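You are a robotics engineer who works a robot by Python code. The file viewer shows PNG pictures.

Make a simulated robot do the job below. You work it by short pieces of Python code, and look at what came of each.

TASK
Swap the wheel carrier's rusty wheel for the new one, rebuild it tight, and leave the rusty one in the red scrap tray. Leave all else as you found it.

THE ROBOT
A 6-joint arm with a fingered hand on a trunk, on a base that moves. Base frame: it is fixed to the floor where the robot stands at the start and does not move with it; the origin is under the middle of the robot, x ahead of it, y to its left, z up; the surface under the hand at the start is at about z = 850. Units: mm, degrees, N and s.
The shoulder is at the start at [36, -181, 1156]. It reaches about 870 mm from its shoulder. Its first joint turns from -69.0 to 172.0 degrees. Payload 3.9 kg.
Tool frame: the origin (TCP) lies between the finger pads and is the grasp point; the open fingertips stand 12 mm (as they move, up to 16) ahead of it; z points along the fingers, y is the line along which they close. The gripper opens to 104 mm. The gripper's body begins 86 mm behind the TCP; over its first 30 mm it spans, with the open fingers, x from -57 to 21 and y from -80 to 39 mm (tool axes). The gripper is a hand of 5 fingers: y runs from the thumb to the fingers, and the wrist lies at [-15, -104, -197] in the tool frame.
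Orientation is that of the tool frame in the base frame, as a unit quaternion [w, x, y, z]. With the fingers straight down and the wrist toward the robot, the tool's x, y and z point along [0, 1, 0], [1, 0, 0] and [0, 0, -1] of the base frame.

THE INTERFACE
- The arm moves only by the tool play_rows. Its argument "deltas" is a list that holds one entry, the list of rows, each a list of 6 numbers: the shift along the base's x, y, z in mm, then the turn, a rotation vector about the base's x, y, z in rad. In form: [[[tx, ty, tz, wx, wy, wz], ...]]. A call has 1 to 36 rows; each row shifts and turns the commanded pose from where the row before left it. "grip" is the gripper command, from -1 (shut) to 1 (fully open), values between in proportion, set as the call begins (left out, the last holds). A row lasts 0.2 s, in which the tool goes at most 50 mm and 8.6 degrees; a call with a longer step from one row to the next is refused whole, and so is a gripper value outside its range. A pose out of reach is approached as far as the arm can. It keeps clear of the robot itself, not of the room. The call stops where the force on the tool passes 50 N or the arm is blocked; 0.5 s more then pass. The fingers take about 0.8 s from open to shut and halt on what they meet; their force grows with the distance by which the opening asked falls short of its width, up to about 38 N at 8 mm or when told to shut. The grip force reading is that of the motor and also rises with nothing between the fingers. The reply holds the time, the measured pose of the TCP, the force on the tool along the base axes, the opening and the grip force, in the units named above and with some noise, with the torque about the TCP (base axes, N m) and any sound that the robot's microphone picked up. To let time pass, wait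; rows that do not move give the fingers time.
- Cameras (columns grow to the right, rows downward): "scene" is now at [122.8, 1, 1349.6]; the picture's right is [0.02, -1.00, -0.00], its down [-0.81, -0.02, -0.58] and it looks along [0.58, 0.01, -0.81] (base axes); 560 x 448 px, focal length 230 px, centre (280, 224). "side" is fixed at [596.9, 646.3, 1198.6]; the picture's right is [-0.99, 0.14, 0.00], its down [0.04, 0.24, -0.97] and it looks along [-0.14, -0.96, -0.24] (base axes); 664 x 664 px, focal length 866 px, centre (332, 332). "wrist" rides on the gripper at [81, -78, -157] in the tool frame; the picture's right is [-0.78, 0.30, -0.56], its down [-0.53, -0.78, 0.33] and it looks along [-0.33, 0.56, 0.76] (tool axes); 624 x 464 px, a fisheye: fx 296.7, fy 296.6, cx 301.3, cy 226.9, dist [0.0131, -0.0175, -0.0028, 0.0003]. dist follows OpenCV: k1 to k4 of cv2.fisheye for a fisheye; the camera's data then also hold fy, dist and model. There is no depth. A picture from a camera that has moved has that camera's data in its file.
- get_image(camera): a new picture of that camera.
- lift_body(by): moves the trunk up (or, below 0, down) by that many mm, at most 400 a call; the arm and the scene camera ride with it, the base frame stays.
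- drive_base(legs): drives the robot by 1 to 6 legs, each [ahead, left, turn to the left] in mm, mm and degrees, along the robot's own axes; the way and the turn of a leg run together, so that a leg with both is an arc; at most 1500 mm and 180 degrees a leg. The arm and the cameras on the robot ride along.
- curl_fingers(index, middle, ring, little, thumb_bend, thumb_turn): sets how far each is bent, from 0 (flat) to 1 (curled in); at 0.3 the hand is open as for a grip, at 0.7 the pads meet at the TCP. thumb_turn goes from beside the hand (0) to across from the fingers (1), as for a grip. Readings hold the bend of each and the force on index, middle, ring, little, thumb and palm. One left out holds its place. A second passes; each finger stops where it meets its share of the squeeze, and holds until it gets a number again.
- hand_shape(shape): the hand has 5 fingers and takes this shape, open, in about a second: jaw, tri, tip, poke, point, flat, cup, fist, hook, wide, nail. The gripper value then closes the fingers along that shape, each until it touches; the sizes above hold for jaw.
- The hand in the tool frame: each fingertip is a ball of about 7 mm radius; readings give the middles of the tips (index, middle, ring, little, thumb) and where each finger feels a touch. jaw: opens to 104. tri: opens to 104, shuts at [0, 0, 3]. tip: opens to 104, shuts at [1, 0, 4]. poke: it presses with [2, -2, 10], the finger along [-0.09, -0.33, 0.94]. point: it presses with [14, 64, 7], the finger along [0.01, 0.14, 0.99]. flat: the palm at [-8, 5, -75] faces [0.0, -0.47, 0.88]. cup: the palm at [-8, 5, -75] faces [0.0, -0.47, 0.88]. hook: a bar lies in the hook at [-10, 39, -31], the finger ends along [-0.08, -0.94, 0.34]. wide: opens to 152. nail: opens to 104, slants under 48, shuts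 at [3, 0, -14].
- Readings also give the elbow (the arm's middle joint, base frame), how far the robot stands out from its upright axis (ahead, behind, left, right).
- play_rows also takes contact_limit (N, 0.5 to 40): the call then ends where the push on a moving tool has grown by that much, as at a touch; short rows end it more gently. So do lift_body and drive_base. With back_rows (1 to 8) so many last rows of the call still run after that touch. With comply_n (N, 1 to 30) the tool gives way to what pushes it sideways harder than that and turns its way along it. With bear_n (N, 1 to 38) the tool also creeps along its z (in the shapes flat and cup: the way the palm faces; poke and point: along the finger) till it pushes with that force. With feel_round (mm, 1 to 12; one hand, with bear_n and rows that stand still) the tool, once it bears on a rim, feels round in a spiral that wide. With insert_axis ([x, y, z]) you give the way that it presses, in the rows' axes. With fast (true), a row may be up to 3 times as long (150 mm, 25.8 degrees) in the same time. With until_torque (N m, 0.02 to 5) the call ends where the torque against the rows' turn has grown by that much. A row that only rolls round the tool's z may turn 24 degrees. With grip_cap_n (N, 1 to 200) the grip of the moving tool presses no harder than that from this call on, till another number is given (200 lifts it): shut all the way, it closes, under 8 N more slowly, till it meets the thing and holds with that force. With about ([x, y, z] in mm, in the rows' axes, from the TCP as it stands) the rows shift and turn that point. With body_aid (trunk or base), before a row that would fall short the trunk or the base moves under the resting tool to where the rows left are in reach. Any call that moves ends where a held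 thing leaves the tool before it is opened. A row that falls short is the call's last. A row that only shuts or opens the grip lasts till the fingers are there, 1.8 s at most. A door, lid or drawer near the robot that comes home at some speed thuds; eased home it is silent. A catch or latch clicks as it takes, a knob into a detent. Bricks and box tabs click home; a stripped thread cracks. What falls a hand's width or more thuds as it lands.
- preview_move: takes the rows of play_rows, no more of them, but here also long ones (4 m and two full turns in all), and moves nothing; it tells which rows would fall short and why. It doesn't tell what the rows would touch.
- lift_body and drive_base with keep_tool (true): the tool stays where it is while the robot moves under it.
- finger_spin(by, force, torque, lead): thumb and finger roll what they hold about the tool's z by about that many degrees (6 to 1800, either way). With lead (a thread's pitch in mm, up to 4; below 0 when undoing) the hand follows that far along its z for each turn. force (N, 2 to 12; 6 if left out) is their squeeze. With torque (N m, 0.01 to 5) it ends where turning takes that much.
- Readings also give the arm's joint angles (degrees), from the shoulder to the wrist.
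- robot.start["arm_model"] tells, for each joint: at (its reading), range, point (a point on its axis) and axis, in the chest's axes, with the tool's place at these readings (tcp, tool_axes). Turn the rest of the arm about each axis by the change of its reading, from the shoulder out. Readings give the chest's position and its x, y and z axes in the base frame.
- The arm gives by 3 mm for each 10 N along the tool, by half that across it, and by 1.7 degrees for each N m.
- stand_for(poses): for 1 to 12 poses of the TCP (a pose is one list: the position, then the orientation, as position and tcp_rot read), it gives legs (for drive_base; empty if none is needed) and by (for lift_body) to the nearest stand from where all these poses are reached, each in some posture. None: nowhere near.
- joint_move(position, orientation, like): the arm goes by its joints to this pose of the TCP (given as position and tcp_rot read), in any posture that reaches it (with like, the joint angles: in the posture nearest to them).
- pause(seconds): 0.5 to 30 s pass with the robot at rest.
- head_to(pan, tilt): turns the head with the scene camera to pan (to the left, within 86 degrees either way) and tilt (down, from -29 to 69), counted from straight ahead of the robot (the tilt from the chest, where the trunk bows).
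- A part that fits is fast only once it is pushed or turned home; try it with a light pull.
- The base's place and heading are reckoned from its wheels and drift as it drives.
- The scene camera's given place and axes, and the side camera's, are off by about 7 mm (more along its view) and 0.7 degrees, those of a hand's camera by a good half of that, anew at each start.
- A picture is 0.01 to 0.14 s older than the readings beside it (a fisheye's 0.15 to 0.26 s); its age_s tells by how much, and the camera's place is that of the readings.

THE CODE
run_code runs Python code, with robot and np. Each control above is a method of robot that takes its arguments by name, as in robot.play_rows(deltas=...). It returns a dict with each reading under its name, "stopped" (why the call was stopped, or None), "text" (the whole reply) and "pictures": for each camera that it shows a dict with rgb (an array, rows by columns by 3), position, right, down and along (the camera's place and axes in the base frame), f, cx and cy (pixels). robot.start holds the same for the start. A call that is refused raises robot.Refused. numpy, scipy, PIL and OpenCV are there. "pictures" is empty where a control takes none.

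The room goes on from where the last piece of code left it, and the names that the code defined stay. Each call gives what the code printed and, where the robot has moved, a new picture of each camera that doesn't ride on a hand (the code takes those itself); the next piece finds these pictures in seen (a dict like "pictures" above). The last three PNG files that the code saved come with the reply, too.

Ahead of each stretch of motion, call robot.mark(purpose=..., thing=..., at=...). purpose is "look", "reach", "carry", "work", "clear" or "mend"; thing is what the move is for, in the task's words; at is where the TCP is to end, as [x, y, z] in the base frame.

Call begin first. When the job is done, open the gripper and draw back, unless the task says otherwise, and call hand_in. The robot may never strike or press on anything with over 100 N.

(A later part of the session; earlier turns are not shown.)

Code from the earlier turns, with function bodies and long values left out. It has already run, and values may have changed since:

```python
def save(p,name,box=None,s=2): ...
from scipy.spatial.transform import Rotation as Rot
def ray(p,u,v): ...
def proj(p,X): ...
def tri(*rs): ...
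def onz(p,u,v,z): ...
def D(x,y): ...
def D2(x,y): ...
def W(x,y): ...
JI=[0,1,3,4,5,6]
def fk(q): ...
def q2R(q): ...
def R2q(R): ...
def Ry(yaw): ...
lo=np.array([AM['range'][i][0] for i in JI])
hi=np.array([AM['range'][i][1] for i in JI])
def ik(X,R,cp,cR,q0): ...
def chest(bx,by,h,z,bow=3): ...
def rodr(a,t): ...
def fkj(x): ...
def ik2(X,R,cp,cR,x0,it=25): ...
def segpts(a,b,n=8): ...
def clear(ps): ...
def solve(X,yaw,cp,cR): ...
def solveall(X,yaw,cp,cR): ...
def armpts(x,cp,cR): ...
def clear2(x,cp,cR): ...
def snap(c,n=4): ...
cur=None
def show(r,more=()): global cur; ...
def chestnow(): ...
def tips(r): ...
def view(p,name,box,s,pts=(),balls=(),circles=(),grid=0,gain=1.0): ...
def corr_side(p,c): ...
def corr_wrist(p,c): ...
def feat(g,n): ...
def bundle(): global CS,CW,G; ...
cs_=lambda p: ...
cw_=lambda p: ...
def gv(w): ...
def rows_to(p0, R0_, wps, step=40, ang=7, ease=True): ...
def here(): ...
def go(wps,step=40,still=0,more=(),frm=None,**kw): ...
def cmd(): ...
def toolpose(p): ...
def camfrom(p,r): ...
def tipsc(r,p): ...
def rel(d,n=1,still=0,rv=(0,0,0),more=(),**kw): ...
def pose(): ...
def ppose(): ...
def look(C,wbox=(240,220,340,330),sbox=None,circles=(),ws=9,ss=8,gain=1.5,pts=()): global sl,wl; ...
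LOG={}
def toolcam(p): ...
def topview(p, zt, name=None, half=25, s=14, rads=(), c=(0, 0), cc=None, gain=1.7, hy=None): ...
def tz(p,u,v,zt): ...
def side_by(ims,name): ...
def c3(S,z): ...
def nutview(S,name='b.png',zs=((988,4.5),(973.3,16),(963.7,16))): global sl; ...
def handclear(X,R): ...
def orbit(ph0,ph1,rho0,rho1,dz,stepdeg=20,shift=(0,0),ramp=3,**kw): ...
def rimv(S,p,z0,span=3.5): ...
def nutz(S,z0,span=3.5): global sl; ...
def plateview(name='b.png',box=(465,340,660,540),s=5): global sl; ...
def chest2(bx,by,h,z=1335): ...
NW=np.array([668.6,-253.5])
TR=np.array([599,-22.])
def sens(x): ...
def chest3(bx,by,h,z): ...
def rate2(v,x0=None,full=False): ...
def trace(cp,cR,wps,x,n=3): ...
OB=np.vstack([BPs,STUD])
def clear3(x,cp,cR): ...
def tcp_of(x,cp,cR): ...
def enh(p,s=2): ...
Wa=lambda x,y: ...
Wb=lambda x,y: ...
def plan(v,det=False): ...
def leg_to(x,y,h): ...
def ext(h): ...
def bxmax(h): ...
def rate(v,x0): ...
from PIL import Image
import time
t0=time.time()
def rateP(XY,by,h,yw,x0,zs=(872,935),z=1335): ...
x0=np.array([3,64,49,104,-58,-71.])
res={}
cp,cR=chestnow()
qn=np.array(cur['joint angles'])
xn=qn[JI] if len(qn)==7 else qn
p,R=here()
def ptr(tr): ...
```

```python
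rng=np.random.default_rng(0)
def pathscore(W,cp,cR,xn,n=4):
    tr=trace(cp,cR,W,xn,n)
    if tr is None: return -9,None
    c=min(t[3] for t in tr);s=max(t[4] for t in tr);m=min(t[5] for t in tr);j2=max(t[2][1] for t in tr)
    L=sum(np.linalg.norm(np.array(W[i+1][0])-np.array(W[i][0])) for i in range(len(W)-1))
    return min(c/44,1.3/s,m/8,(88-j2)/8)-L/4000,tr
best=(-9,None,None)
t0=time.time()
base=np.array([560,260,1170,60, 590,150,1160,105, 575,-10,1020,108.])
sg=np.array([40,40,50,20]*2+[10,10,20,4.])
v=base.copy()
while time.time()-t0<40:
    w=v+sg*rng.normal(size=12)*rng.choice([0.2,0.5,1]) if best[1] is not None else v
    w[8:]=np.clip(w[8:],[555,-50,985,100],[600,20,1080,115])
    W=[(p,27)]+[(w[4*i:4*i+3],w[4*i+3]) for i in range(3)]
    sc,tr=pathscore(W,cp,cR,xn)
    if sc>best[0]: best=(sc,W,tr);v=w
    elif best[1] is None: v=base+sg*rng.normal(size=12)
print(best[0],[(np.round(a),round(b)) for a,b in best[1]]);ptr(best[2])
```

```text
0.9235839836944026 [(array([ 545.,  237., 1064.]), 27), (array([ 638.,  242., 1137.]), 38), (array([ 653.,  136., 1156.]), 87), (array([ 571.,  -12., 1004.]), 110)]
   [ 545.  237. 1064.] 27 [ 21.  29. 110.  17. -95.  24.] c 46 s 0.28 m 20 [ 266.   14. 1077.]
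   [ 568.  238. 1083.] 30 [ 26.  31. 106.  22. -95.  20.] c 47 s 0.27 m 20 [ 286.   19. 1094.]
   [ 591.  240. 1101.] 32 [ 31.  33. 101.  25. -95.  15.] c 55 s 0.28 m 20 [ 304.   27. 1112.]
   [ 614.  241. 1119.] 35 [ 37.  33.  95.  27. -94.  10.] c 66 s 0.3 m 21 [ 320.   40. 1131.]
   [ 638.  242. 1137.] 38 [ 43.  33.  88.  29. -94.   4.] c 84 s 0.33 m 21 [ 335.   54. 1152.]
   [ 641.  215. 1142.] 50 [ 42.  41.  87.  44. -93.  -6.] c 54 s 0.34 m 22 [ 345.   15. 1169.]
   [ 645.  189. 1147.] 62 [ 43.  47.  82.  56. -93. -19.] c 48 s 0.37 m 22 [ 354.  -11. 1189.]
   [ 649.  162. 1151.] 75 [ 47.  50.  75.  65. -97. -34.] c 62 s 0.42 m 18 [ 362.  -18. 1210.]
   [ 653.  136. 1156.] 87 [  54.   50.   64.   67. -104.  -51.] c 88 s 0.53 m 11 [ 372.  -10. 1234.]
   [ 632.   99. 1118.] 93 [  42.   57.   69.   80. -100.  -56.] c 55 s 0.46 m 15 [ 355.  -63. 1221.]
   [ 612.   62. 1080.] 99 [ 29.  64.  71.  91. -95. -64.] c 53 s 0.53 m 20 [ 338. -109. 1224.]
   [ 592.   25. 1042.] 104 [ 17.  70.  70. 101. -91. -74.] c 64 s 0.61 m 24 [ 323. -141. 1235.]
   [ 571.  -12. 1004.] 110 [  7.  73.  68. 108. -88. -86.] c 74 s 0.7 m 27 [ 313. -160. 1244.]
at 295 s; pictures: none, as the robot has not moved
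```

```python
def arc(b0,b1,n=8):
    x0,y0,h0=b0;x1,y1,h1=b1;th=h1-h0
    d=Rot.from_euler('z',-h0-th/2,degrees=True).apply([x1-x0,y1-y0,0])/np.sinc(th/360)
    out=[]
    for s in np.linspace(0,1,n+1):
        e=Rot.from_euler('z',h0+th*s/2,degrees=True).apply(d*s)*np.sinc(th*s/360)
        out.append((x0+e[0],y0+e[1],h0+th*s))
    return out
b0=tuple(cur['robot x, y, heading'])
print(b0,cp,chest3(*b0,1335)[0])
for h,by in ((66,-60),(69,-80),(69,-110),(72,-130),(72,-160),(74,-180)):
    bx=bxmax(h)-8
    for yw in (105,115,125):
        c2,R2=chest3(bx,by,h,1335)
        tr=trace(c2,R2,[((599,-22,990),yw),((599,-22,872),yw)],np.array([3,70,60,105,-75,-90.]),2)
        if tr is None: print(h,by,yw,None);continue
        xq=tr[0][2]
        cl=[round(clear3(xq,*chest3(*b,1335))) for b in arc(b0,(bx,by,h))]
        print(h,round(bx),by,yw,'q',np.round(xq),np.round(tr[-1][2]),'c',[round(t[3]) for t in tr],'s',[round(t[4],2) for t in tr],'drive',min(cl),'pre',[np.round(a) for a in tcp_of(xq,cp,cR)])
```

```text
(-80.1, 156.0, 45.4) [ -96.1  133.2 1335.4] [ -96.   132.8 1335. ]
66 -60 105 None
66 -60 115 None
66 -75 -60 125 q [ -9.  82.  68. 124. -76. -90.] [  13.   59.   48.   95.  -85. -100.] c [125, 67, 25] s [np.float64(1.05), np.float64(0.67), np.float64(0.77)] drive 108 pre [array([563., -45., 988.]), np.float64(104.0)]
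69 -80 105 None
69 -80 115 None
69 -71 -80 125 q [-28.  94.  66. 147. -66. -99.] [  5.  62.  52. 102. -80. -97.] c [169, 89, 37] s [np.float64(3.78), np.float64(0.73), np.float64(0.69)] drive 148 pre [array([556., -59., 988.]), np.float64(101.0)]
69 -110 105 None
69 -110 115 None
69 -71 -110 125 q [ -8.  81.  69. 122. -74. -86.] [ 12.  58.  50.  95. -82. -95.] c [124, 67, 27] s [np.float64(0.98), np.float64(0.63), np.float64(0.71)] drive 104 pre [array([568., -31., 988.]), np.float64(101.0)]
72 -130 105 None
72 -130 115 None
72 -67 -130 125 q [-23.  91.  69. 140. -65. -92.] [  6.  61.  54. 101. -78. -93.] c [161, 88, 38] s [np.float64(2.38), np.float64(0.69), np.float64(0.64)] drive 139 pre [array([562., -45., 988.]), np.float64(98.0)]
72 -160 105 None
72 -67 -160 115 q [-25.  93.  73. 140. -55. -82.] [  3.  61.  60. 100. -69. -80.] c [166, 87, 35] s [np.float64(3.02), np.float64(0.64), np.float64(0.55)] drive 143 pre [array([576., -18., 988.]), np.float64(88.0)]
72 -67 -160 125 q [ -4.  79.  70. 118. -73. -81.] [ 13.  57.  51.  93. -80. -92.] c [117, 64, 27] s [np.float64(0.85), np.float64(0.6), np.float64(0.7)] drive 93 pre [array([576., -18., 988.]), np.float64(98.0)]
74 -180 105 None
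74 -180 115 None
74 -63 -180 125 q [ -8.  81.  71. 121. -70. -80.] [ 11.  58.  52.  95. -78. -90.] c [127, 72, 31] s [np.float64(0.98), np.float64(0.62), np.float64(0.66)] drive 103 pre [array([576., -22., 988.]), np.float64(96.0)]
at 295 s; pictures: none, as the robot has not moved
```

```python
print(cur['text']); print([(h,round(bxmax(h))) for h in range(0,95,10)])
print(OB.min(0),OB.max(0),len(OB))
```

```text
time: 294.9
position: [544.7, 237.2, 1064.5]
tcp_rot: [0.001, 0.524, 0.852, -0.001]
contact_force: [0.3, 0.6, -8.8]
torque: [-0.03, -0.02, 0.02]
grip_width: 67.0
grasp_force: 23.9
shape: tri
bend: [0.44, 0.47, 1.0, 1.0, 0.44, 0.99]
finger forces: [13.0, 11.5, 0.0, 0.0, 22.9, 0.0]
fingertips: [[8.8, 39.9, 4.3], [-9.2, 36.9, 4.0], [-25.8, -5.3, -65.9], [-37.3, -5.8, -70.3], [0.6, -42.6, 2.4]]
touch: [[7.9, 37.5, -2.8], [-8.4, 33.1, 2.3], -, -, [1.1, -39.5, -2.9]]
joint angles: [21.1, 29.5, 0.0, 111.4, 17.4, -96.0, 24.1]
elbow: [265.8, 14.6, 1078.5]
trunk travel left (down, up): [-438.0, 19.0]
robot x, y, heading: [-80.1, 156.0, 45.4]
stands out: [561.0, 317.0, 284.0, 454.0]
chest position: [-96.1, 133.2, 1335.4]
chest axes: [[0.7033, 0.7109, -0.0032], [-0.7109, 0.7033, 0.0039], [0.005, -0.0005, 1.0]]
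head pan, tilt: [-22.0, 50.0]
stops so far: 1
stopped in leg 1: the robot was blocked (the scanner: something stands in the base's way); the commanded pose is now the measured one
[(0, -44), (10, -64), (20, -77), (30, -84), (40, -84), (50, -79), (60, -74), (70, -62), (80, -44), (90, -20)]
[ 267.8 -450.   950. ] [ 352.  111. 1116.] 497
at 295 s; pictures: none, as the robot has not moved
```

```python
for h,by in ((66,-60),(69,-80),(69,-110),(72,-130),(72,-160),(74,-180),(76,-190)):
    bx=bxmax(h)-8
    for yw in (105,110,115,120,125):
        c2,R2=chest3(bx,by,h,1335)
        tr=trace(c2,R2,[((599,-22,872),yw),((599,-22,955),yw)],np.array([3,62,60,105,-75,-90.]),2)
        if tr is None: print(h,by,yw,None);continue
        xq=tr[-1][2]
        cl=[round(clear3(xq,*chest3(*b,1335))) for b in arc(b0,(bx,by,h))]
        print(h,round(bx),by,yw,'q',np.round(tr[0][2]),np.round(xq),'c',[round(t[3]) for t in tr],'s',[float(round(t[4],2)) for t in tr],'drive',min(cl),'pre',[np.round(a) for a in tcp_of(xq,cp,cR)])
```

```text
66 -60 105 None
66 -75 -60 110 q [ -3.  65.  60. 108. -67. -85.] [-25.  88.  70. 138. -56. -87.] c [38, 86, 147] s [0.59, 0.69, 1.68] drive 114 pre [array([563., -45., 953.]), np.float64(89.0)]
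66 -75 -60 115 q [  2.  63.  56. 104. -73. -89.] [-16.  82.  69. 128. -64. -86.] c [32, 72, 123] s [0.61, 0.65, 1.07] drive 95 pre [array([563., -45., 953.]), np.float64(94.0)]
66 -75 -60 120 q [  7.  61.  52. 100. -79. -94.] [ -9.  78.  67. 120. -72. -88.] c [27, 61, 103] s [0.66, 0.64, 0.82] drive 80 pre [array([563., -45., 953.]), np.float64(99.0)]
66 -75 -60 125 q [  13.   59.   48.   95.  -85. -100.] [ -2.  74.  64. 114. -79. -91.] c [25, 52, 88] s [0.78, 0.65, 0.74] drive 66 pre [array([563., -45., 953.]), np.float64(104.0)]
69 -80 105 None
69 -80 110 None
69 -71 -80 115 q [ -5.  66.  59. 111. -68. -88.] [-32.  92.  68. 148. -57. -95.] c [51, 97, 159] s [0.61, 0.77, 2.52] drive 126 pre [array([556., -59., 953.]), np.float64(91.0)]
69 -71 -80 120 q [  0.  64.  56. 106. -74. -93.] [-21.  85.  67. 134. -64. -92.] c [44, 83, 137] s [0.64, 0.69, 1.3] drive 105 pre [array([556., -59., 953.]), np.float64(96.0)]
69 -71 -80 125 q [  5.  62.  52. 102. -80. -97.] [-13.  80.  66. 125. -72. -92.] c [37, 71, 116] s [0.68, 0.68, 0.94] drive 88 pre [array([556., -59., 953.]), np.float64(101.0)]
69 -71 -110 105 q [ -8.  66.  66. 109. -58. -75.] [-37.  96.  72. 155. -45. -88.] c [50, 100, 173] s [0.55, 0.81, 5.75] drive 137 pre [array([568., -31., 953.]), np.float64(81.0)]
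69 -71 -110 110 q [ -3.  64.  63. 106. -64. -80.] [-24.  87.  73. 135. -54. -81.] c [42, 85, 144] s [0.56, 0.66, 1.58] drive 111 pre [array([568., -31., 953.]), np.float64(86.0)]
69 -71 -110 115 q [  2.  62.  59. 103. -71. -85.] [-15.  81.  71. 125. -62. -81.] c [36, 73, 122] s [0.58, 0.62, 1.02] drive 92 pre [array([568., -31., 953.]), np.float64(91.0)]
69 -71 -110 120 q [  7.  60.  55.  99. -76. -90.] [ -8.  77.  69. 118. -70. -83.] c [31, 62, 103] s [0.61, 0.61, 0.78] drive 77 pre [array([568., -31., 953.]), np.float64(96.0)]
69 -71 -110 125 q [ 12.  58.  51.  95. -82. -95.] [ -2.  73.  66. 113. -77. -86.] c [27, 53, 88] s [0.7, 0.61, 0.7] drive 63 pre [array([568., -31., 953.]), np.float64(101.0)]
72 -130 105 None
72 -130 110 None
72 -67 -130 115 q [ -5.  66.  61. 109. -66. -84.] [-29.  90.  70. 143. -54. -88.] c [51, 96, 155] s [0.58, 0.73, 2.13] drive 122 pre [array([562., -45., 953.]), np.float64(88.0)]
72 -67 -130 120 q [  0.  63.  58. 105. -72. -88.] [-19.  84.  69. 131. -62. -86.] c [44, 82, 133] s [0.6, 0.66, 1.19] drive 100 pre [array([562., -45., 953.]), np.float64(93.0)]
72 -67 -130 125 q [  6.  61.  54. 101. -78. -93.] [-11.  79.  68. 122. -70. -88.] c [38, 71, 115] s [0.64, 0.64, 0.87] drive 84 pre [array([562., -45., 953.]), np.float64(98.0)]
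72 -67 -160 105 q [ -6.  65.  67. 105. -57. -69.] [-29.  91.  76. 140. -44. -75.] c [47, 94, 158] s [0.52, 0.71, 2.5] drive 121 pre [array([576., -18., 953.]), np.float64(78.0)]
72 -67 -160 110 q [ -2.  63.  64. 103. -63. -75.] [-19.  84.  75. 128. -53. -73.] c [41, 81, 135] s [0.53, 0.61, 1.27] drive 100 pre [array([576., -18., 953.]), np.float64(83.0)]
72 -67 -160 115 q [  3.  61.  60. 100. -69. -80.] [-12.  79.  72. 120. -61. -75.] c [35, 69, 115] s [0.55, 0.59, 0.88] drive 83 pre [array([575., -18., 953.]), np.float64(88.0)]
72 -67 -160 120 q [  8.  59.  56.  97. -75. -86.] [ -5.  75.  70. 114. -69. -78.] c [30, 60, 98] s [0.59, 0.58, 0.7] drive 69 pre [array([576., -18., 953.]), np.float64(93.0)]
72 -67 -160 125 q [ 13.  57.  51.  94. -80. -92.] [  1.  72.  67. 110. -76. -82.] c [27, 52, 84] s [0.69, 0.59, 0.65] drive 56 pre [array([575., -18., 953.]), np.float64(98.0)]
74 -63 -180 105 q [ -8.  66.  68. 106. -54. -68.] [-36.  96.  74. 152. -41. -81.] c [54, 103, 172] s [0.53, 0.8, 5.56] drive 136 pre [array([576., -22., 953.]), np.float64(76.0)]
74 -63 -180 110 q [ -3.  64.  65. 104. -61. -74.] [-23.  87.  75. 133. -49. -74.] c [47, 89, 145] s [0.53, 0.65, 1.63] drive 110 pre [array([576., -22., 953.]), np.float64(81.0)]
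74 -63 -180 115 q [  1.  62.  61. 102. -67. -79.] [-15.  81.  73. 124. -58. -75.] c [40, 77, 125] s [0.55, 0.6, 1.02] drive 91 pre [array([576., -22., 953.]), np.float64(86.0)]
74 -63 -180 120 q [  6.  60.  57.  99. -73. -84.] [ -8.  77.  70. 117. -66. -78.] c [35, 67, 108] s [0.58, 0.59, 0.77] drive 77 pre [array([576., -22., 953.]), np.float64(91.0)]
74 -63 -180 125 q [ 11.  58.  52.  95. -78. -90.] [ -2.  73.  68. 112. -73. -81.] c [31, 58, 93] s [0.66, 0.59, 0.68] drive 62 pre [array([576., -22., 953.]), np.float64(96.0)]
76 -190 105 None
76 -60 -190 110 q [ -8.  67.  66. 109. -57. -73.] [-42. 100.  70. 163. -44. -92.] c [60, 110, 177] s [0.55, 0.84, 49.97] drive 145 pre [array([571., -34., 953.]), np.float64(79.0)]
76 -60 -190 115 q [ -3.  65.  62. 106. -63. -78.] [-25.  88.  72. 137. -52. -80.] c [52, 95, 149] s [0.56, 0.68, 1.72] drive 114 pre [array([571., -34., 953.]), np.float64(84.0)]
76 -60 -190 120 q [  1.  63.  59. 103. -69. -84.] [-16.  82.  71. 127. -60. -80.] c [45, 83, 129] s [0.58, 0.63, 1.07] drive 94 pre [array([571., -34., 953.]), np.float64(89.0)]
76 -60 -190 125 q [  7.  61.  54. 100. -75. -89.] [ -9.  77.  68. 119. -68. -82.] c [40, 72, 112] s [0.62, 0.62, 0.81] drive 79 pre [array([571., -34., 953.]), np.float64(94.0)]
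at 295 s; pictures: none, as the robot has not moved
```

```python
from scipy.interpolate import CubicSpline
def spl(W,n=None,step=38,ang=6.5):
    P=np.array([np.r_[w[0],w[1]] for w in W],float)
    sc=np.array([1/step]*3+[1/ang])
    d=np.r_[0,np.cumsum([max(np.linalg.norm(((b-a)*sc)[:3]),abs(((b-a)*sc)[3]),1e-3) for a,b in zip(P,P[1:])])]
    cs=CubicSpline(d,P,bc_type='natural')
    n=n or int(np.ceil(d[-1]*1.15))
    u=np.linspace(0,1,n+1);u=0.65*u+0.35*(3*u**2-2*u**3)
    Q=cs(u*d[-1])
    return [(q[:3],q[3]) for q in Q]
def ps2(W,cp,cR,xn):
    S=spl(W,14)
    tr=trace(cp,cR,S,xn,1)
    if tr is None: return -9,None
    c=min(t[3] for t in tr[1:]);s=max(t[4] for t in tr);m=min(t[5] for t in tr);j2=max(t[2][1] for t in tr)
    L=sum(np.linalg.norm(S[i+1][0]-S[i][0])+4*abs(S[i+1][1]-S[i][1]) for i in range(len(S)-1))
    return min(c/48,1.1/s,m/10,(90-j2)/10,1.0)-L/3000,tr
END=((562,-45,955),98)
v=np.array([638,242,1137,40, 645,120,1140,88.]);sg=np.array([30,30,30,10]*2)
best=(-9,None,None);t0=time.time();w=v
while time.time()-t0<30:
    W=[(p,27),(w[:3],w[3]),(w[4:7],w[7]),END]
    sc,tr=ps2(W,cp,cR,xn)
    if sc>best[0]: best=(sc,W,tr);v=w
    w=v+sg*rng.normal(size=8)*rng.choice([0.1,0.3,1])
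print(best[0],[(np.round(a),round(b)) for a,b in best[1]])
S=spl(best[1]);ptr(trace(cp,cR,S,xn,1))
def srows(S):
    p0,R0_=here();rows=[]
    for X,yw in S[1:]:
        Rn=Ry(yw);rows.append(list(map(float,np.r_[X-p0,Rot.from_matrix(Rn@R0_.T).as_rotvec()])));p0,R0_=np.array(X),Rn
    return rows
rows=srows(S);print(len(rows),np.max(np.linalg.norm(np.array(rows)[:,:3],axis=1)),np.degrees(np.max(np.linalg.norm(np.array(rows)[:,3:],axis=1))))
print(robot.preview_move(deltas=[rows])['text'])
```

```text
0.7487607932376612 [(array([ 545.,  237., 1064.]), 27), (array([ 615.,  248., 1090.]), 48), (array([ 657.,  118., 1105.]), 81), (array([562, -45, 955]), 98)]
   [ 545.  237. 1064.] 27 [ 21.  29. 110.  17. -95.  24.] c 46 s 0.28 m 20 [ 266.   14. 1077.]
   [ 560.  243. 1069.] 31 [ 24.  30. 107.  21. -94.  19.] c 48 s 0.27 m 21 [ 277.   18. 1086.]
   [ 576.  248. 1075.] 35 [ 27.  31. 103.  25. -92.  14.] c 51 s 0.28 m 23 [ 290.   23. 1097.]
   [ 594.  251. 1082.] 40 [ 31.  32.  98.  29. -91.   8.] c 55 s 0.29 m 24 [ 303.   28. 1110.]
   [ 612.  250. 1089.] 46 [ 34.  34.  92.  35. -89.   1.] c 55 s 0.31 m 26 [ 316.   29. 1126.]
   [ 628.  240. 1097.] 53 [ 37.  37.  87.  41. -89.  -8.] c 52 s 0.33 m 26 [ 329.   24. 1143.]
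   [ 641.  221. 1104.] 59 [ 40.  41.  82.  49. -89. -17.] c 49 s 0.36 m 26 [ 341.   13. 1162.]
   [ 651.  196. 1109.] 66 [ 42.  44.  77.  56. -90. -26.] c 48 s 0.4 m 25 [ 350.   -1. 1180.]
   [ 657.  165. 1111.] 73 [ 44.  48.  72.  63. -92. -36.] c 50 s 0.44 m 23 [ 356.  -16. 1195.]
   [ 658.  133. 1108.] 79 [ 44.  52.  68.  69. -93. -45.] c 51 s 0.47 m 22 [ 358.  -33. 1207.]
   [ 654.  103. 1099.] 84 [ 42.  55.  66.  74. -95. -52.] c 50 s 0.5 m 20 [ 356.  -53. 1214.]
   [ 645.   75. 1084.] 87 [ 37.  59.  65.  80. -94. -57.] c 48 s 0.51 m 21 [ 349.  -77. 1217.]
   [ 633.   49. 1064.] 90 [ 30.  63.  66.  88. -91. -62.] c 50 s 0.56 m 24 [ 339. -104. 1221.]
   [ 619.   26. 1042.] 93 [ 21.  68.  67.  96. -87. -67.] c 58 s 0.62 m 28 [ 327. -131. 1229.]
   [ 604.    5. 1018.] 95 [ 11.  72.  68. 104. -81. -71.] c 71 s 0.69 m 34 [ 316. -154. 1241.]
   [589. -14. 995.] 96 [  2.  76.  69. 112. -76. -77.] c 82 s 0.77 m 39 [ 309. -170. 1255.]
   [574. -31. 974.] 97 [ -6.  79.  69. 119. -72. -83.] c 87 s 0.85 m 43 [ 305. -180. 1266.]
   [562. -45. 955.] 98 [-12.  80.  68. 124. -69. -88.] c 87 s 0.93 m 40 [ 302. -185. 1272.]
17 35.29451233159635 6.845796441164917
every row is in reach
fingertips at the last pose, as now bent (base frame): [[548.0, -7.0, 952.0], [565.0, -8.0, 952.0], [588.0, -47.0, 1022.0], [599.0, -47.0, 1026.0], [567.0, -88.0, 953.0]]
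at 295 s; pictures: scene, side
```

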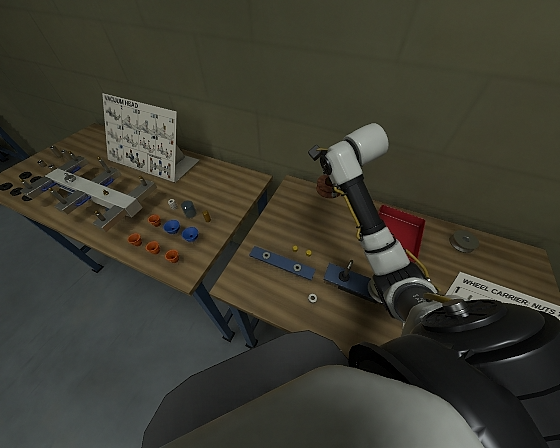

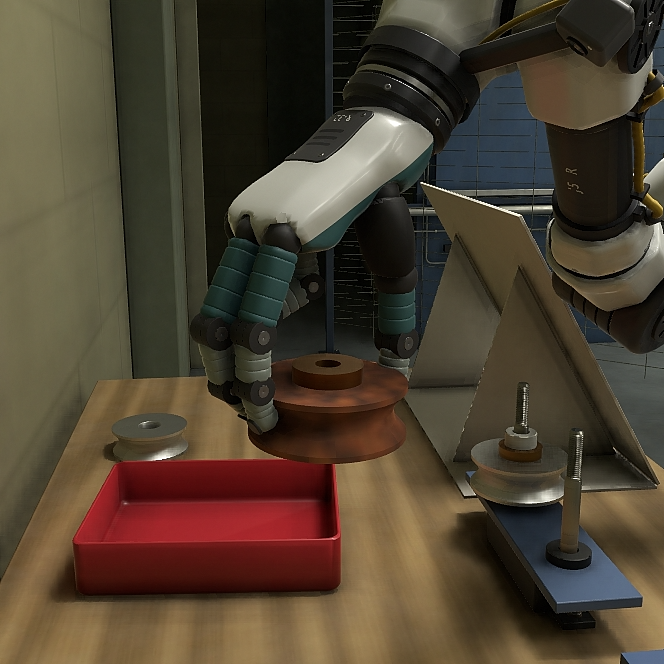

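```python
robot.mark(purpose='carry',thing='rusty wheel to the red scrap tray',at=[599,-22,875])
r=robot.play_rows(deltas=[rows[:10]]);show(r,('elbow','chest position','joint angles'))
el=np.array(r['elbow']);print('elbow vs plan',el-np.array([356,-53,1214]))
if r['stopped'] is None and el[2]>1200:
    r=robot.play_rows(deltas=[rows[10:]]);show(r,('elbow','chest position','joint angles'))
```

```text
stopped: None
time: 297.5 | position: [651.8, 102.2, 1100.4] | tcp_rot: [0.0, 0.054, 0.999, 0.004] | contact_force: [-0.5, 0.6, -10.2] | torque: [0.01, 0.0, -0.02] | grip_width: 66.8 | grasp_force: 24.0 | finger forces: [13.2, 11.0, 0.0, 0.1, 22.8, 0.0] | joint angles: [40.3, 56.5, 0.0, 68.0, 76.4, -93.9, -50.5] | elbow: [350.0, -57.5, 1214.3] | chest position: [-94.7, 131.2, 1334.6] | joint angles: [40.3, 56.5, 0.0, 68.0, 76.4, -93.9, -50.5]
  >> touch: [[8.3, 37.9, -3.2], [-8.1, 32.3, 2.5], -, -, [1.3, -39.9, -1.8]]
  >> joints allow a turn about the tool's z of: [150.0, -20.0]
  >> stops so far: 1
elbow vs plan [-6.  -4.5  0.3]
stopped: None
time: 300.1 | position: [562.9, -46.3, 954.9] | tcp_rot: [-0.001, -0.072, 0.997, 0.004] | contact_force: [-0.3, 0.3, -9.8] | torque: [-0.01, -0.03, -0.01] | grip_width: 67.3 | grasp_force: 24.3 | finger forces: [13.2, 10.7, 0.0, 0.0, 22.6, 0.0] | joint angles: [-14.3, 81.5, 0.0, 68.5, 126.4, -67.8, -88.6] | elbow: [298.6, -182.7, 1280.1] | chest position: [-94.8, 129.8, 1335.6] | joint angles: [-14.3, 81.5, 0.0, 68.5, 126.4, -67.8, -88.6]
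  >> touch: [[7.7, 37.7, -3.2], [-8.5, 32.5, 2.2], -, -, [2.8, -38.8, -2.4]]
  >> joints allow a turn about the tool's z of: [0.0, -40.0]
  >> stops so far: 1
at 300 s; pictures: scene, side
```

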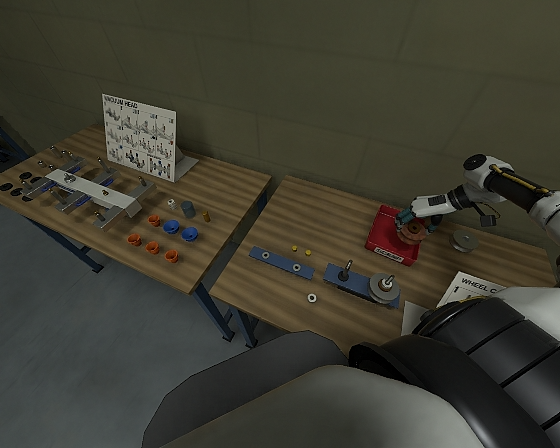

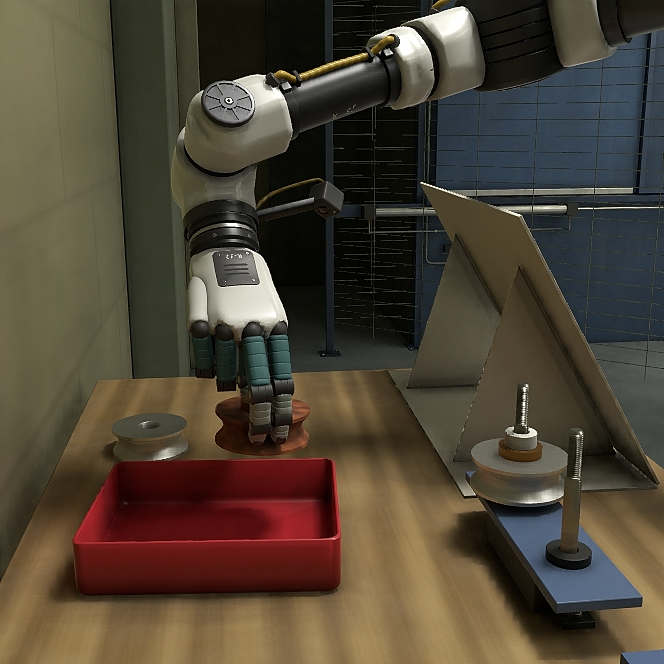

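```python
leg=leg_to(-67,-130,72);print(leg)
r=robot.drive_base(legs=[leg]);show(r,('elbow','chest position','robot x, y, heading','stands out'))
```

```text
[-239.7165377702401, -161.21983645268477, 26.6]
stopped: None
time: 303.3 | position: [598.8, -12.3, 954.5] | tcp_rot: [-0.001, -0.305, 0.952, 0.004] | contact_force: [0.1, 0.8, -9.1] | torque: [0.04, -0.03, 0.0] | grip_width: 66.0 | grasp_force: 24.2 | finger forces: [13.1, 11.3, 0.0, 0.0, 23.8, 0.0] | joint angles: [-14.4, 81.6, 0.0, 68.6, 126.6, -67.6, -88.6] | elbow: [428.1, -253.3, 1281.3] | chest position: [-66.7, -158.3, 1336.2] | robot x, y, heading: [-64.7, -126.4, 72.6] | stands out: [372.0, 306.0, 284.0, 751.0]
  >> touch: [[8.4, 38.0, -2.7], [-7.0, 33.9, 1.9], -, -, [-0.6, -39.1, -2.6]]
  >> stops so far: 1
at 303 s; pictures: scene, side
```

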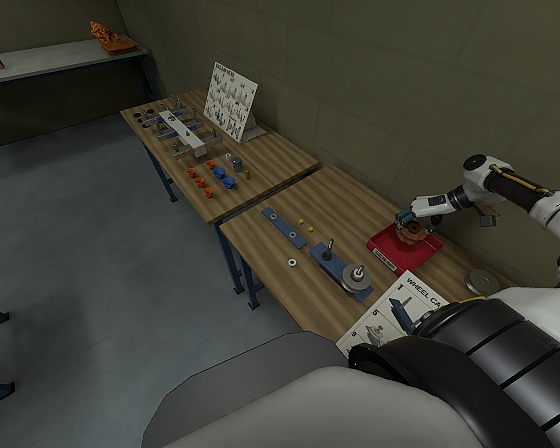

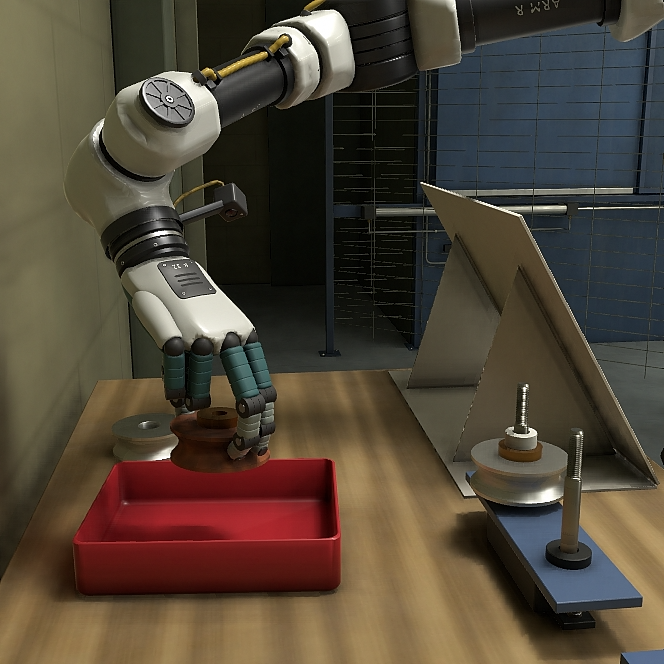

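```python
w=snap('wrist');Image.fromarray(w['rgb']).resize((1248,928),Image.LANCZOS).save('w.png')
```

```text
at 303 s; pictures: w.png
```

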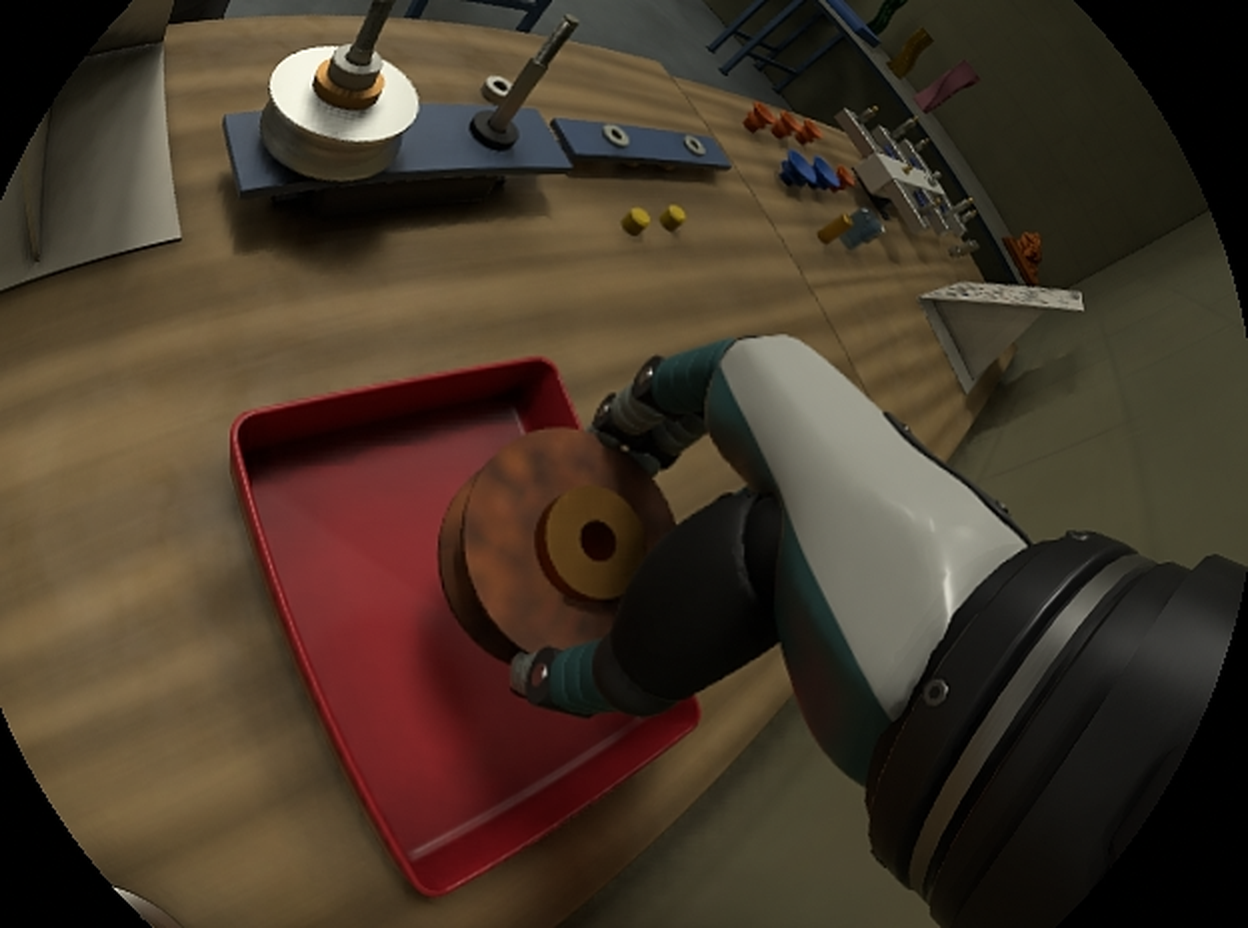

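```python
wc=cw_(w)
C4=[onz(wc,u/2-.25,v/2-.25,894) for u,v in ((230,415),(550,353),(704,716),(425,900))]
print(C4,np.mean(C4,0))
print('stud L top',onz(wc,571/2,20/2,989),'black spacer top',onz(wc,494/2,126/2,898))
cp,cR=chestnow();xn=np.array(cur['joint angles'])[JI];p,R=here();print(tcp_of(xn,cp,cR),p)
ctr=np.mean(C4,0)
for yw in (112,116,120,124):
    print(yw);ptr(trace(cp,cR,[(p,125.5),((ctr[0],ctr[1],910),yw),((ctr[0],ctr[1],874),yw),((ctr[0],ctr[1],940),yw)],xn,1))
```

```text
[array([495.7, -85.3, 894. ]), array([511.9,  70.3, 894. ]), array([708.4,  49.7, 894. ]), array([ 691.2, -108.2,  894. ])] [601.8 -18.4 894. ]
stud L top [361.5 108.5 989. ] black spacer top [356.9 112.3 898. ]
(array([598.1, -14.4, 958.4]), np.float64(125.42505624611967)) [598.8 -12.3 954.5]
112
   [599. -12. 954.] 126 [-11.  79.  68. 122. -69. -87.] c 116 s 0.89 m 42 [ 432. -258. 1268.]
   [602. -18. 910.] 112 [-18.  78.  69. 124. -56. -80.] c 106 s 0.85 m 40 [ 427. -268. 1258.]
   [602. -18. 874.] 112 [ -9.  68.  64. 112. -61. -81.] c 62 s 0.59 m 52 [ 412. -259. 1208.]
   [602. -18. 940.] 112 [-30.  89.  71. 143. -51. -86.] c 150 s 1.95 m 21 [ 439. -254. 1314.]
116
   [599. -12. 954.] 126 [-11.  79.  68. 122. -69. -87.] c 116 s 0.89 m 42 [ 432. -258. 1268.]
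   [602. -18. 910.] 116 [-13.  75.  67. 120. -61. -83.] c 94 s 0.72 m 44 [ 424. -264. 1243.]
   [602. -18. 874.] 116 [ -5.  66.  61. 110. -66. -84.] c 55 s 0.6 m 49 [ 411. -251. 1200.]
   [602. -18. 940.] 116 [-22.  84.  70. 133. -57. -85.] c 134 s 1.27 m 31 [ 435. -261. 1292.]
120
   [599. -12. 954.] 126 [-11.  79.  68. 122. -69. -87.] c 116 s 0.89 m 42 [ 432. -258. 1268.]
   [602. -18. 910.] 120 [ -9.  72.  65. 116. -67. -85.] c 83 s 0.67 m 48 [ 421. -258. 1231.]
   [602. -18. 874.] 120 [ -1.  65.  58. 107. -71. -88.] c 49 s 0.61 m 44 [ 410. -240. 1192.]
   [602. -18. 940.] 120 [-16.  80.  68. 126. -63. -86.] c 120 s 0.97 m 38 [ 432. -262. 1273.]
124
   [599. -12. 954.] 126 [-11.  79.  68. 122. -69. -87.] c 116 s 0.89 m 42 [ 432. -258. 1268.]
   [602. -18. 910.] 124 [ -4.  70.  63. 112. -72. -88.] c 74 s 0.65 m 43 [ 420. -250. 1220.]
   [602. -18. 874.] 124 [  3.  63.  55. 103. -76. -92.] c 43 s 0.64 m 39 [ 409. -229. 1186.]
   [602. -18. 940.] 124 [-11.  77.  67. 121. -69. -87.] c 106 s 0.8 m 43 [ 429. -258. 1256.]
at 303 s; pictures: none, as the robot has not moved
```

```python
M=('elbow','chest position')
go([((600,-18,915),Ry(120),20),((600,-18,884),Ry(120),14)],more=M)
if cur['stopped'] is None and cur['elbow'][2]>1185:
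    rel((0,0,-16),8,contact_limit=5,more=M)
w=snap('wrist');Image.fromarray(w['rgb']).resize((1248,928),Image.LANCZOS).save('w.png')
```

```text
stopped: None
time: 304.6 | position: [597.9, -17.1, 882.8] | tcp_rot: [-0.002, -0.256, 0.967, 0.001] | contact_force: [0.1, 0.1, -9.3] | torque: [-0.01, 0.0, -0.03] | grip_width: 66.4 | grasp_force: 24.2 | finger forces: [13.0, 11.2, 0.1, 0.0, 23.0, 0.1] | joint angles: [-6.8, 68.6, 0.0, 63.2, 112.3, -67.2, -86.2] | elbow: [409.9, -246.9, 1212.7] | chest position: [-66.7, -157.9, 1336.2]
  >> touch: [[8.3, 37.8, -2.1], [-7.6, 33.3, 2.0], -, -, [1.1, -38.8, -2.0]]
  >> joints allow a turn about the tool's z of: [30.0, -30.0]
  >> stops so far: 1
stopped: stopped in row 7: the force on the tool changed by as much as was asked; the commanded pose now lies on the row's line, as far along as the tool got
time: 306.6 | position: [597.7, -18.2, 876.6] | tcp_rot: [-0.001, -0.256, 0.967, 0.0] | contact_force: [0.2, -1.0, -6.2] | torque: [-0.14, -0.04, 0.0] | grip_width: 66.3 | grasp_force: 24.1 | finger forces: [12.4, 11.7, 0.2, 0.0, 23.1, 0.1] | joint angles: [-5.1, 67.0, 0.0, 61.7, 110.1, -68.2, -86.8] | elbow: [407.0, -246.3, 1203.9] | chest position: [-67.1, -157.1, 1335.5]
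  >> touch: [[7.9, 37.9, -2.5], [-7.5, 33.5, 2.8], -, -, [1.1, -38.4, -2.9]]
  >> joints allow a turn about the tool's z of: [40.0, -30.0]
  >> stops so far: 1
  >> stopped in row 7: the force on the tool changed by as much as was asked; the commanded pose now lies on the row's line, as far along as the tool got
at 307 s; pictures: scene, side, w.png
```

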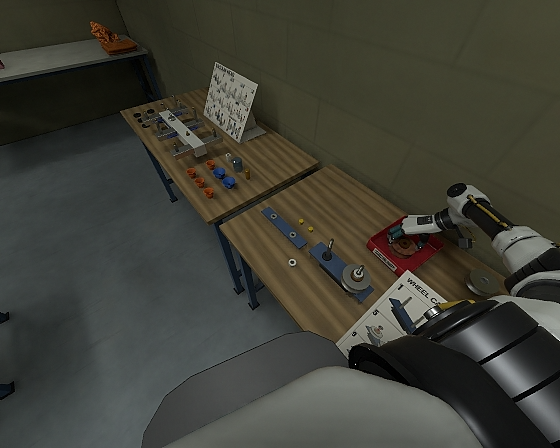

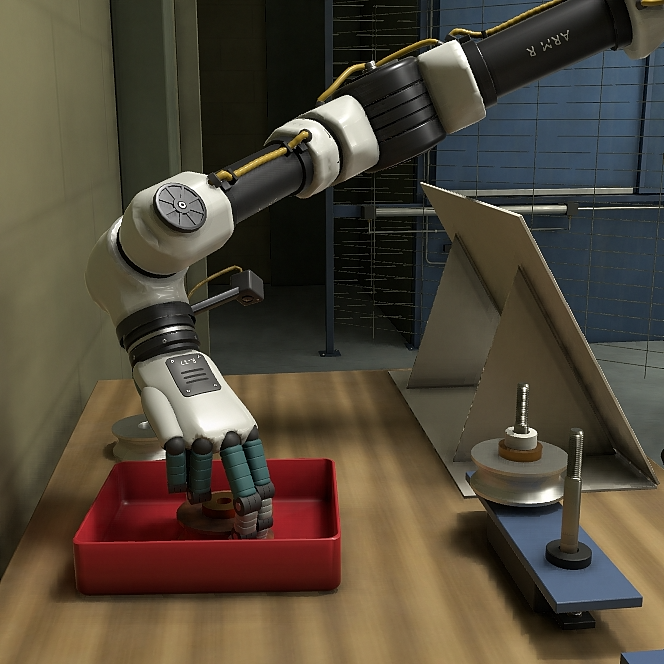

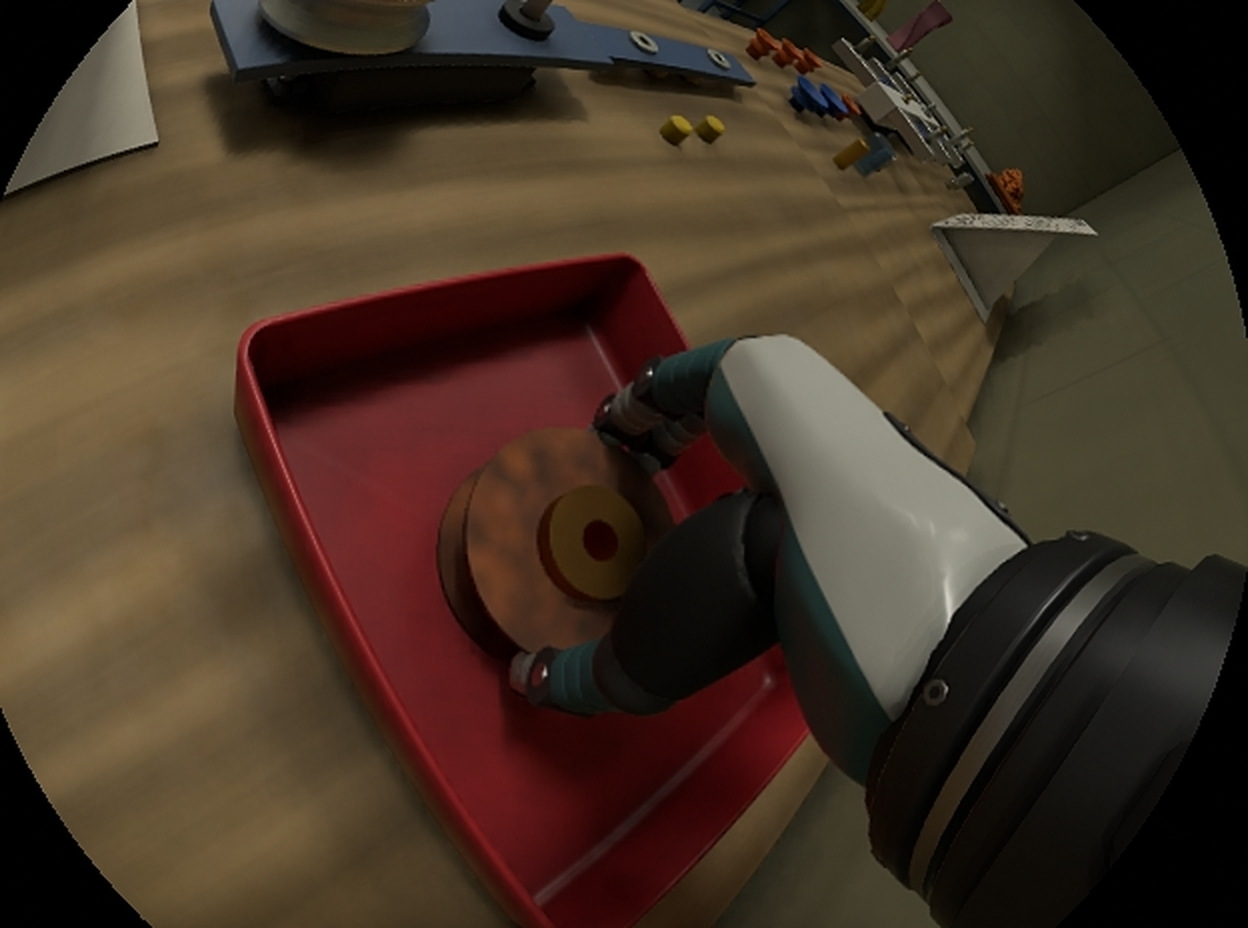

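```python
LOG['rusty']=(here(),w)
robot.mark(purpose='clear',thing='rusty wheel in the red scrap tray',at=[598,-18,908])
rel((0,0,-0.5),1,still=2,grip=gv(92),more=M)
p,R=here()
go([((p[0],p[1],908),Ry(120),11)],more=M)
robot.mark(purpose='reach',thing='bronze bush in the rusty wheel',at=[597,-19,893])
show(robot.hand_shape(shape='nail'),('fingertips','shape','bend'))
w=snap('wrist');p,R=here()
topview(w,p[2]-890.5,'t.png',half=45,s=10,rads=(17.75,6),c=(0,0),cc=[(2,-0.5)])
Image.fromarray(w['rgb']).resize((1248,928),Image.LANCZOS).save('w.png')
```

```text
stopped: None
time: 309.0 | position: [599.3, -17.0, 874.0] | tcp_rot: [-0.001, -0.256, 0.967, 0.001] | contact_force: [-0.6, -1.4, 0.2] | torque: [0.0, -0.02, 0.01] | grip_width: 91.9 | grasp_force: 0.0 | finger forces: [0.0, 0.0, 0.1, 0.0, 0.0, 0.1] | joint angles: [-3.1, 65.8, 0.0, 59.9, 108.7, -69.4, -87.4] | elbow: [405.7, -240.4, 1197.9] | chest position: [-68.9, -156.6, 1335.6]
  >> mean force: [0.15, 0.13, 0.09]
  >> joints allow a turn about the tool's z of: [40.0, -20.0]
  >> stops so far: 1
stopped: None
time: 310.2 | position: [598.8, -16.8, 911.2] | tcp_rot: [0.001, -0.261, 0.965, -0.002] | contact_force: [-0.5, -0.2, 0.1] | torque: [0.01, 0.0, -0.02] | grip_width: 91.9 | grasp_force: 0.1 | finger forces: [0.0, 0.1, 0.0, 0.0, 0.1, 0.0] | joint angles: [-11.0, 73.9, 0.0, 66.2, 117.8, -65.6, -85.5] | elbow: [419.1, -253.9, 1239.7] | chest position: [-69.0, -156.9, 1335.6]
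  >> joints allow a turn about the tool's z of: [20.0, -40.0]
  >> stops so far: 1
stopped: None
time: 311.1 | position: [598.7, -16.7, 910.8] | tcp_rot: [0.001, -0.261, 0.965, -0.002] | contact_force: [0.0, -0.6, 1.0] | torque: [-0.01, -0.03, 0.01] | grip_width: 91.8 | grasp_force: 0.2 | finger forces: [0.1, 0.0, 0.0, 0.1, 0.0, 0.0] | joint angles: [-10.8, 73.8, 0.0, 66.1, 117.7, -65.7, -85.5] | fingertips: [[0.3, 58.0, 2.1], [-8.5, -2.4, -45.0], [-25.8, -6.6, -54.9], [-36.4, -7.9, -61.0], [0.0, -59.9, 1.8]] | shape: nail | bend: [0.32, 0.92, 0.95, 0.96, 0.33, 0.97]
  >> stops so far: 1
at 312 s; pictures: scene, side, t.png, w.png
```

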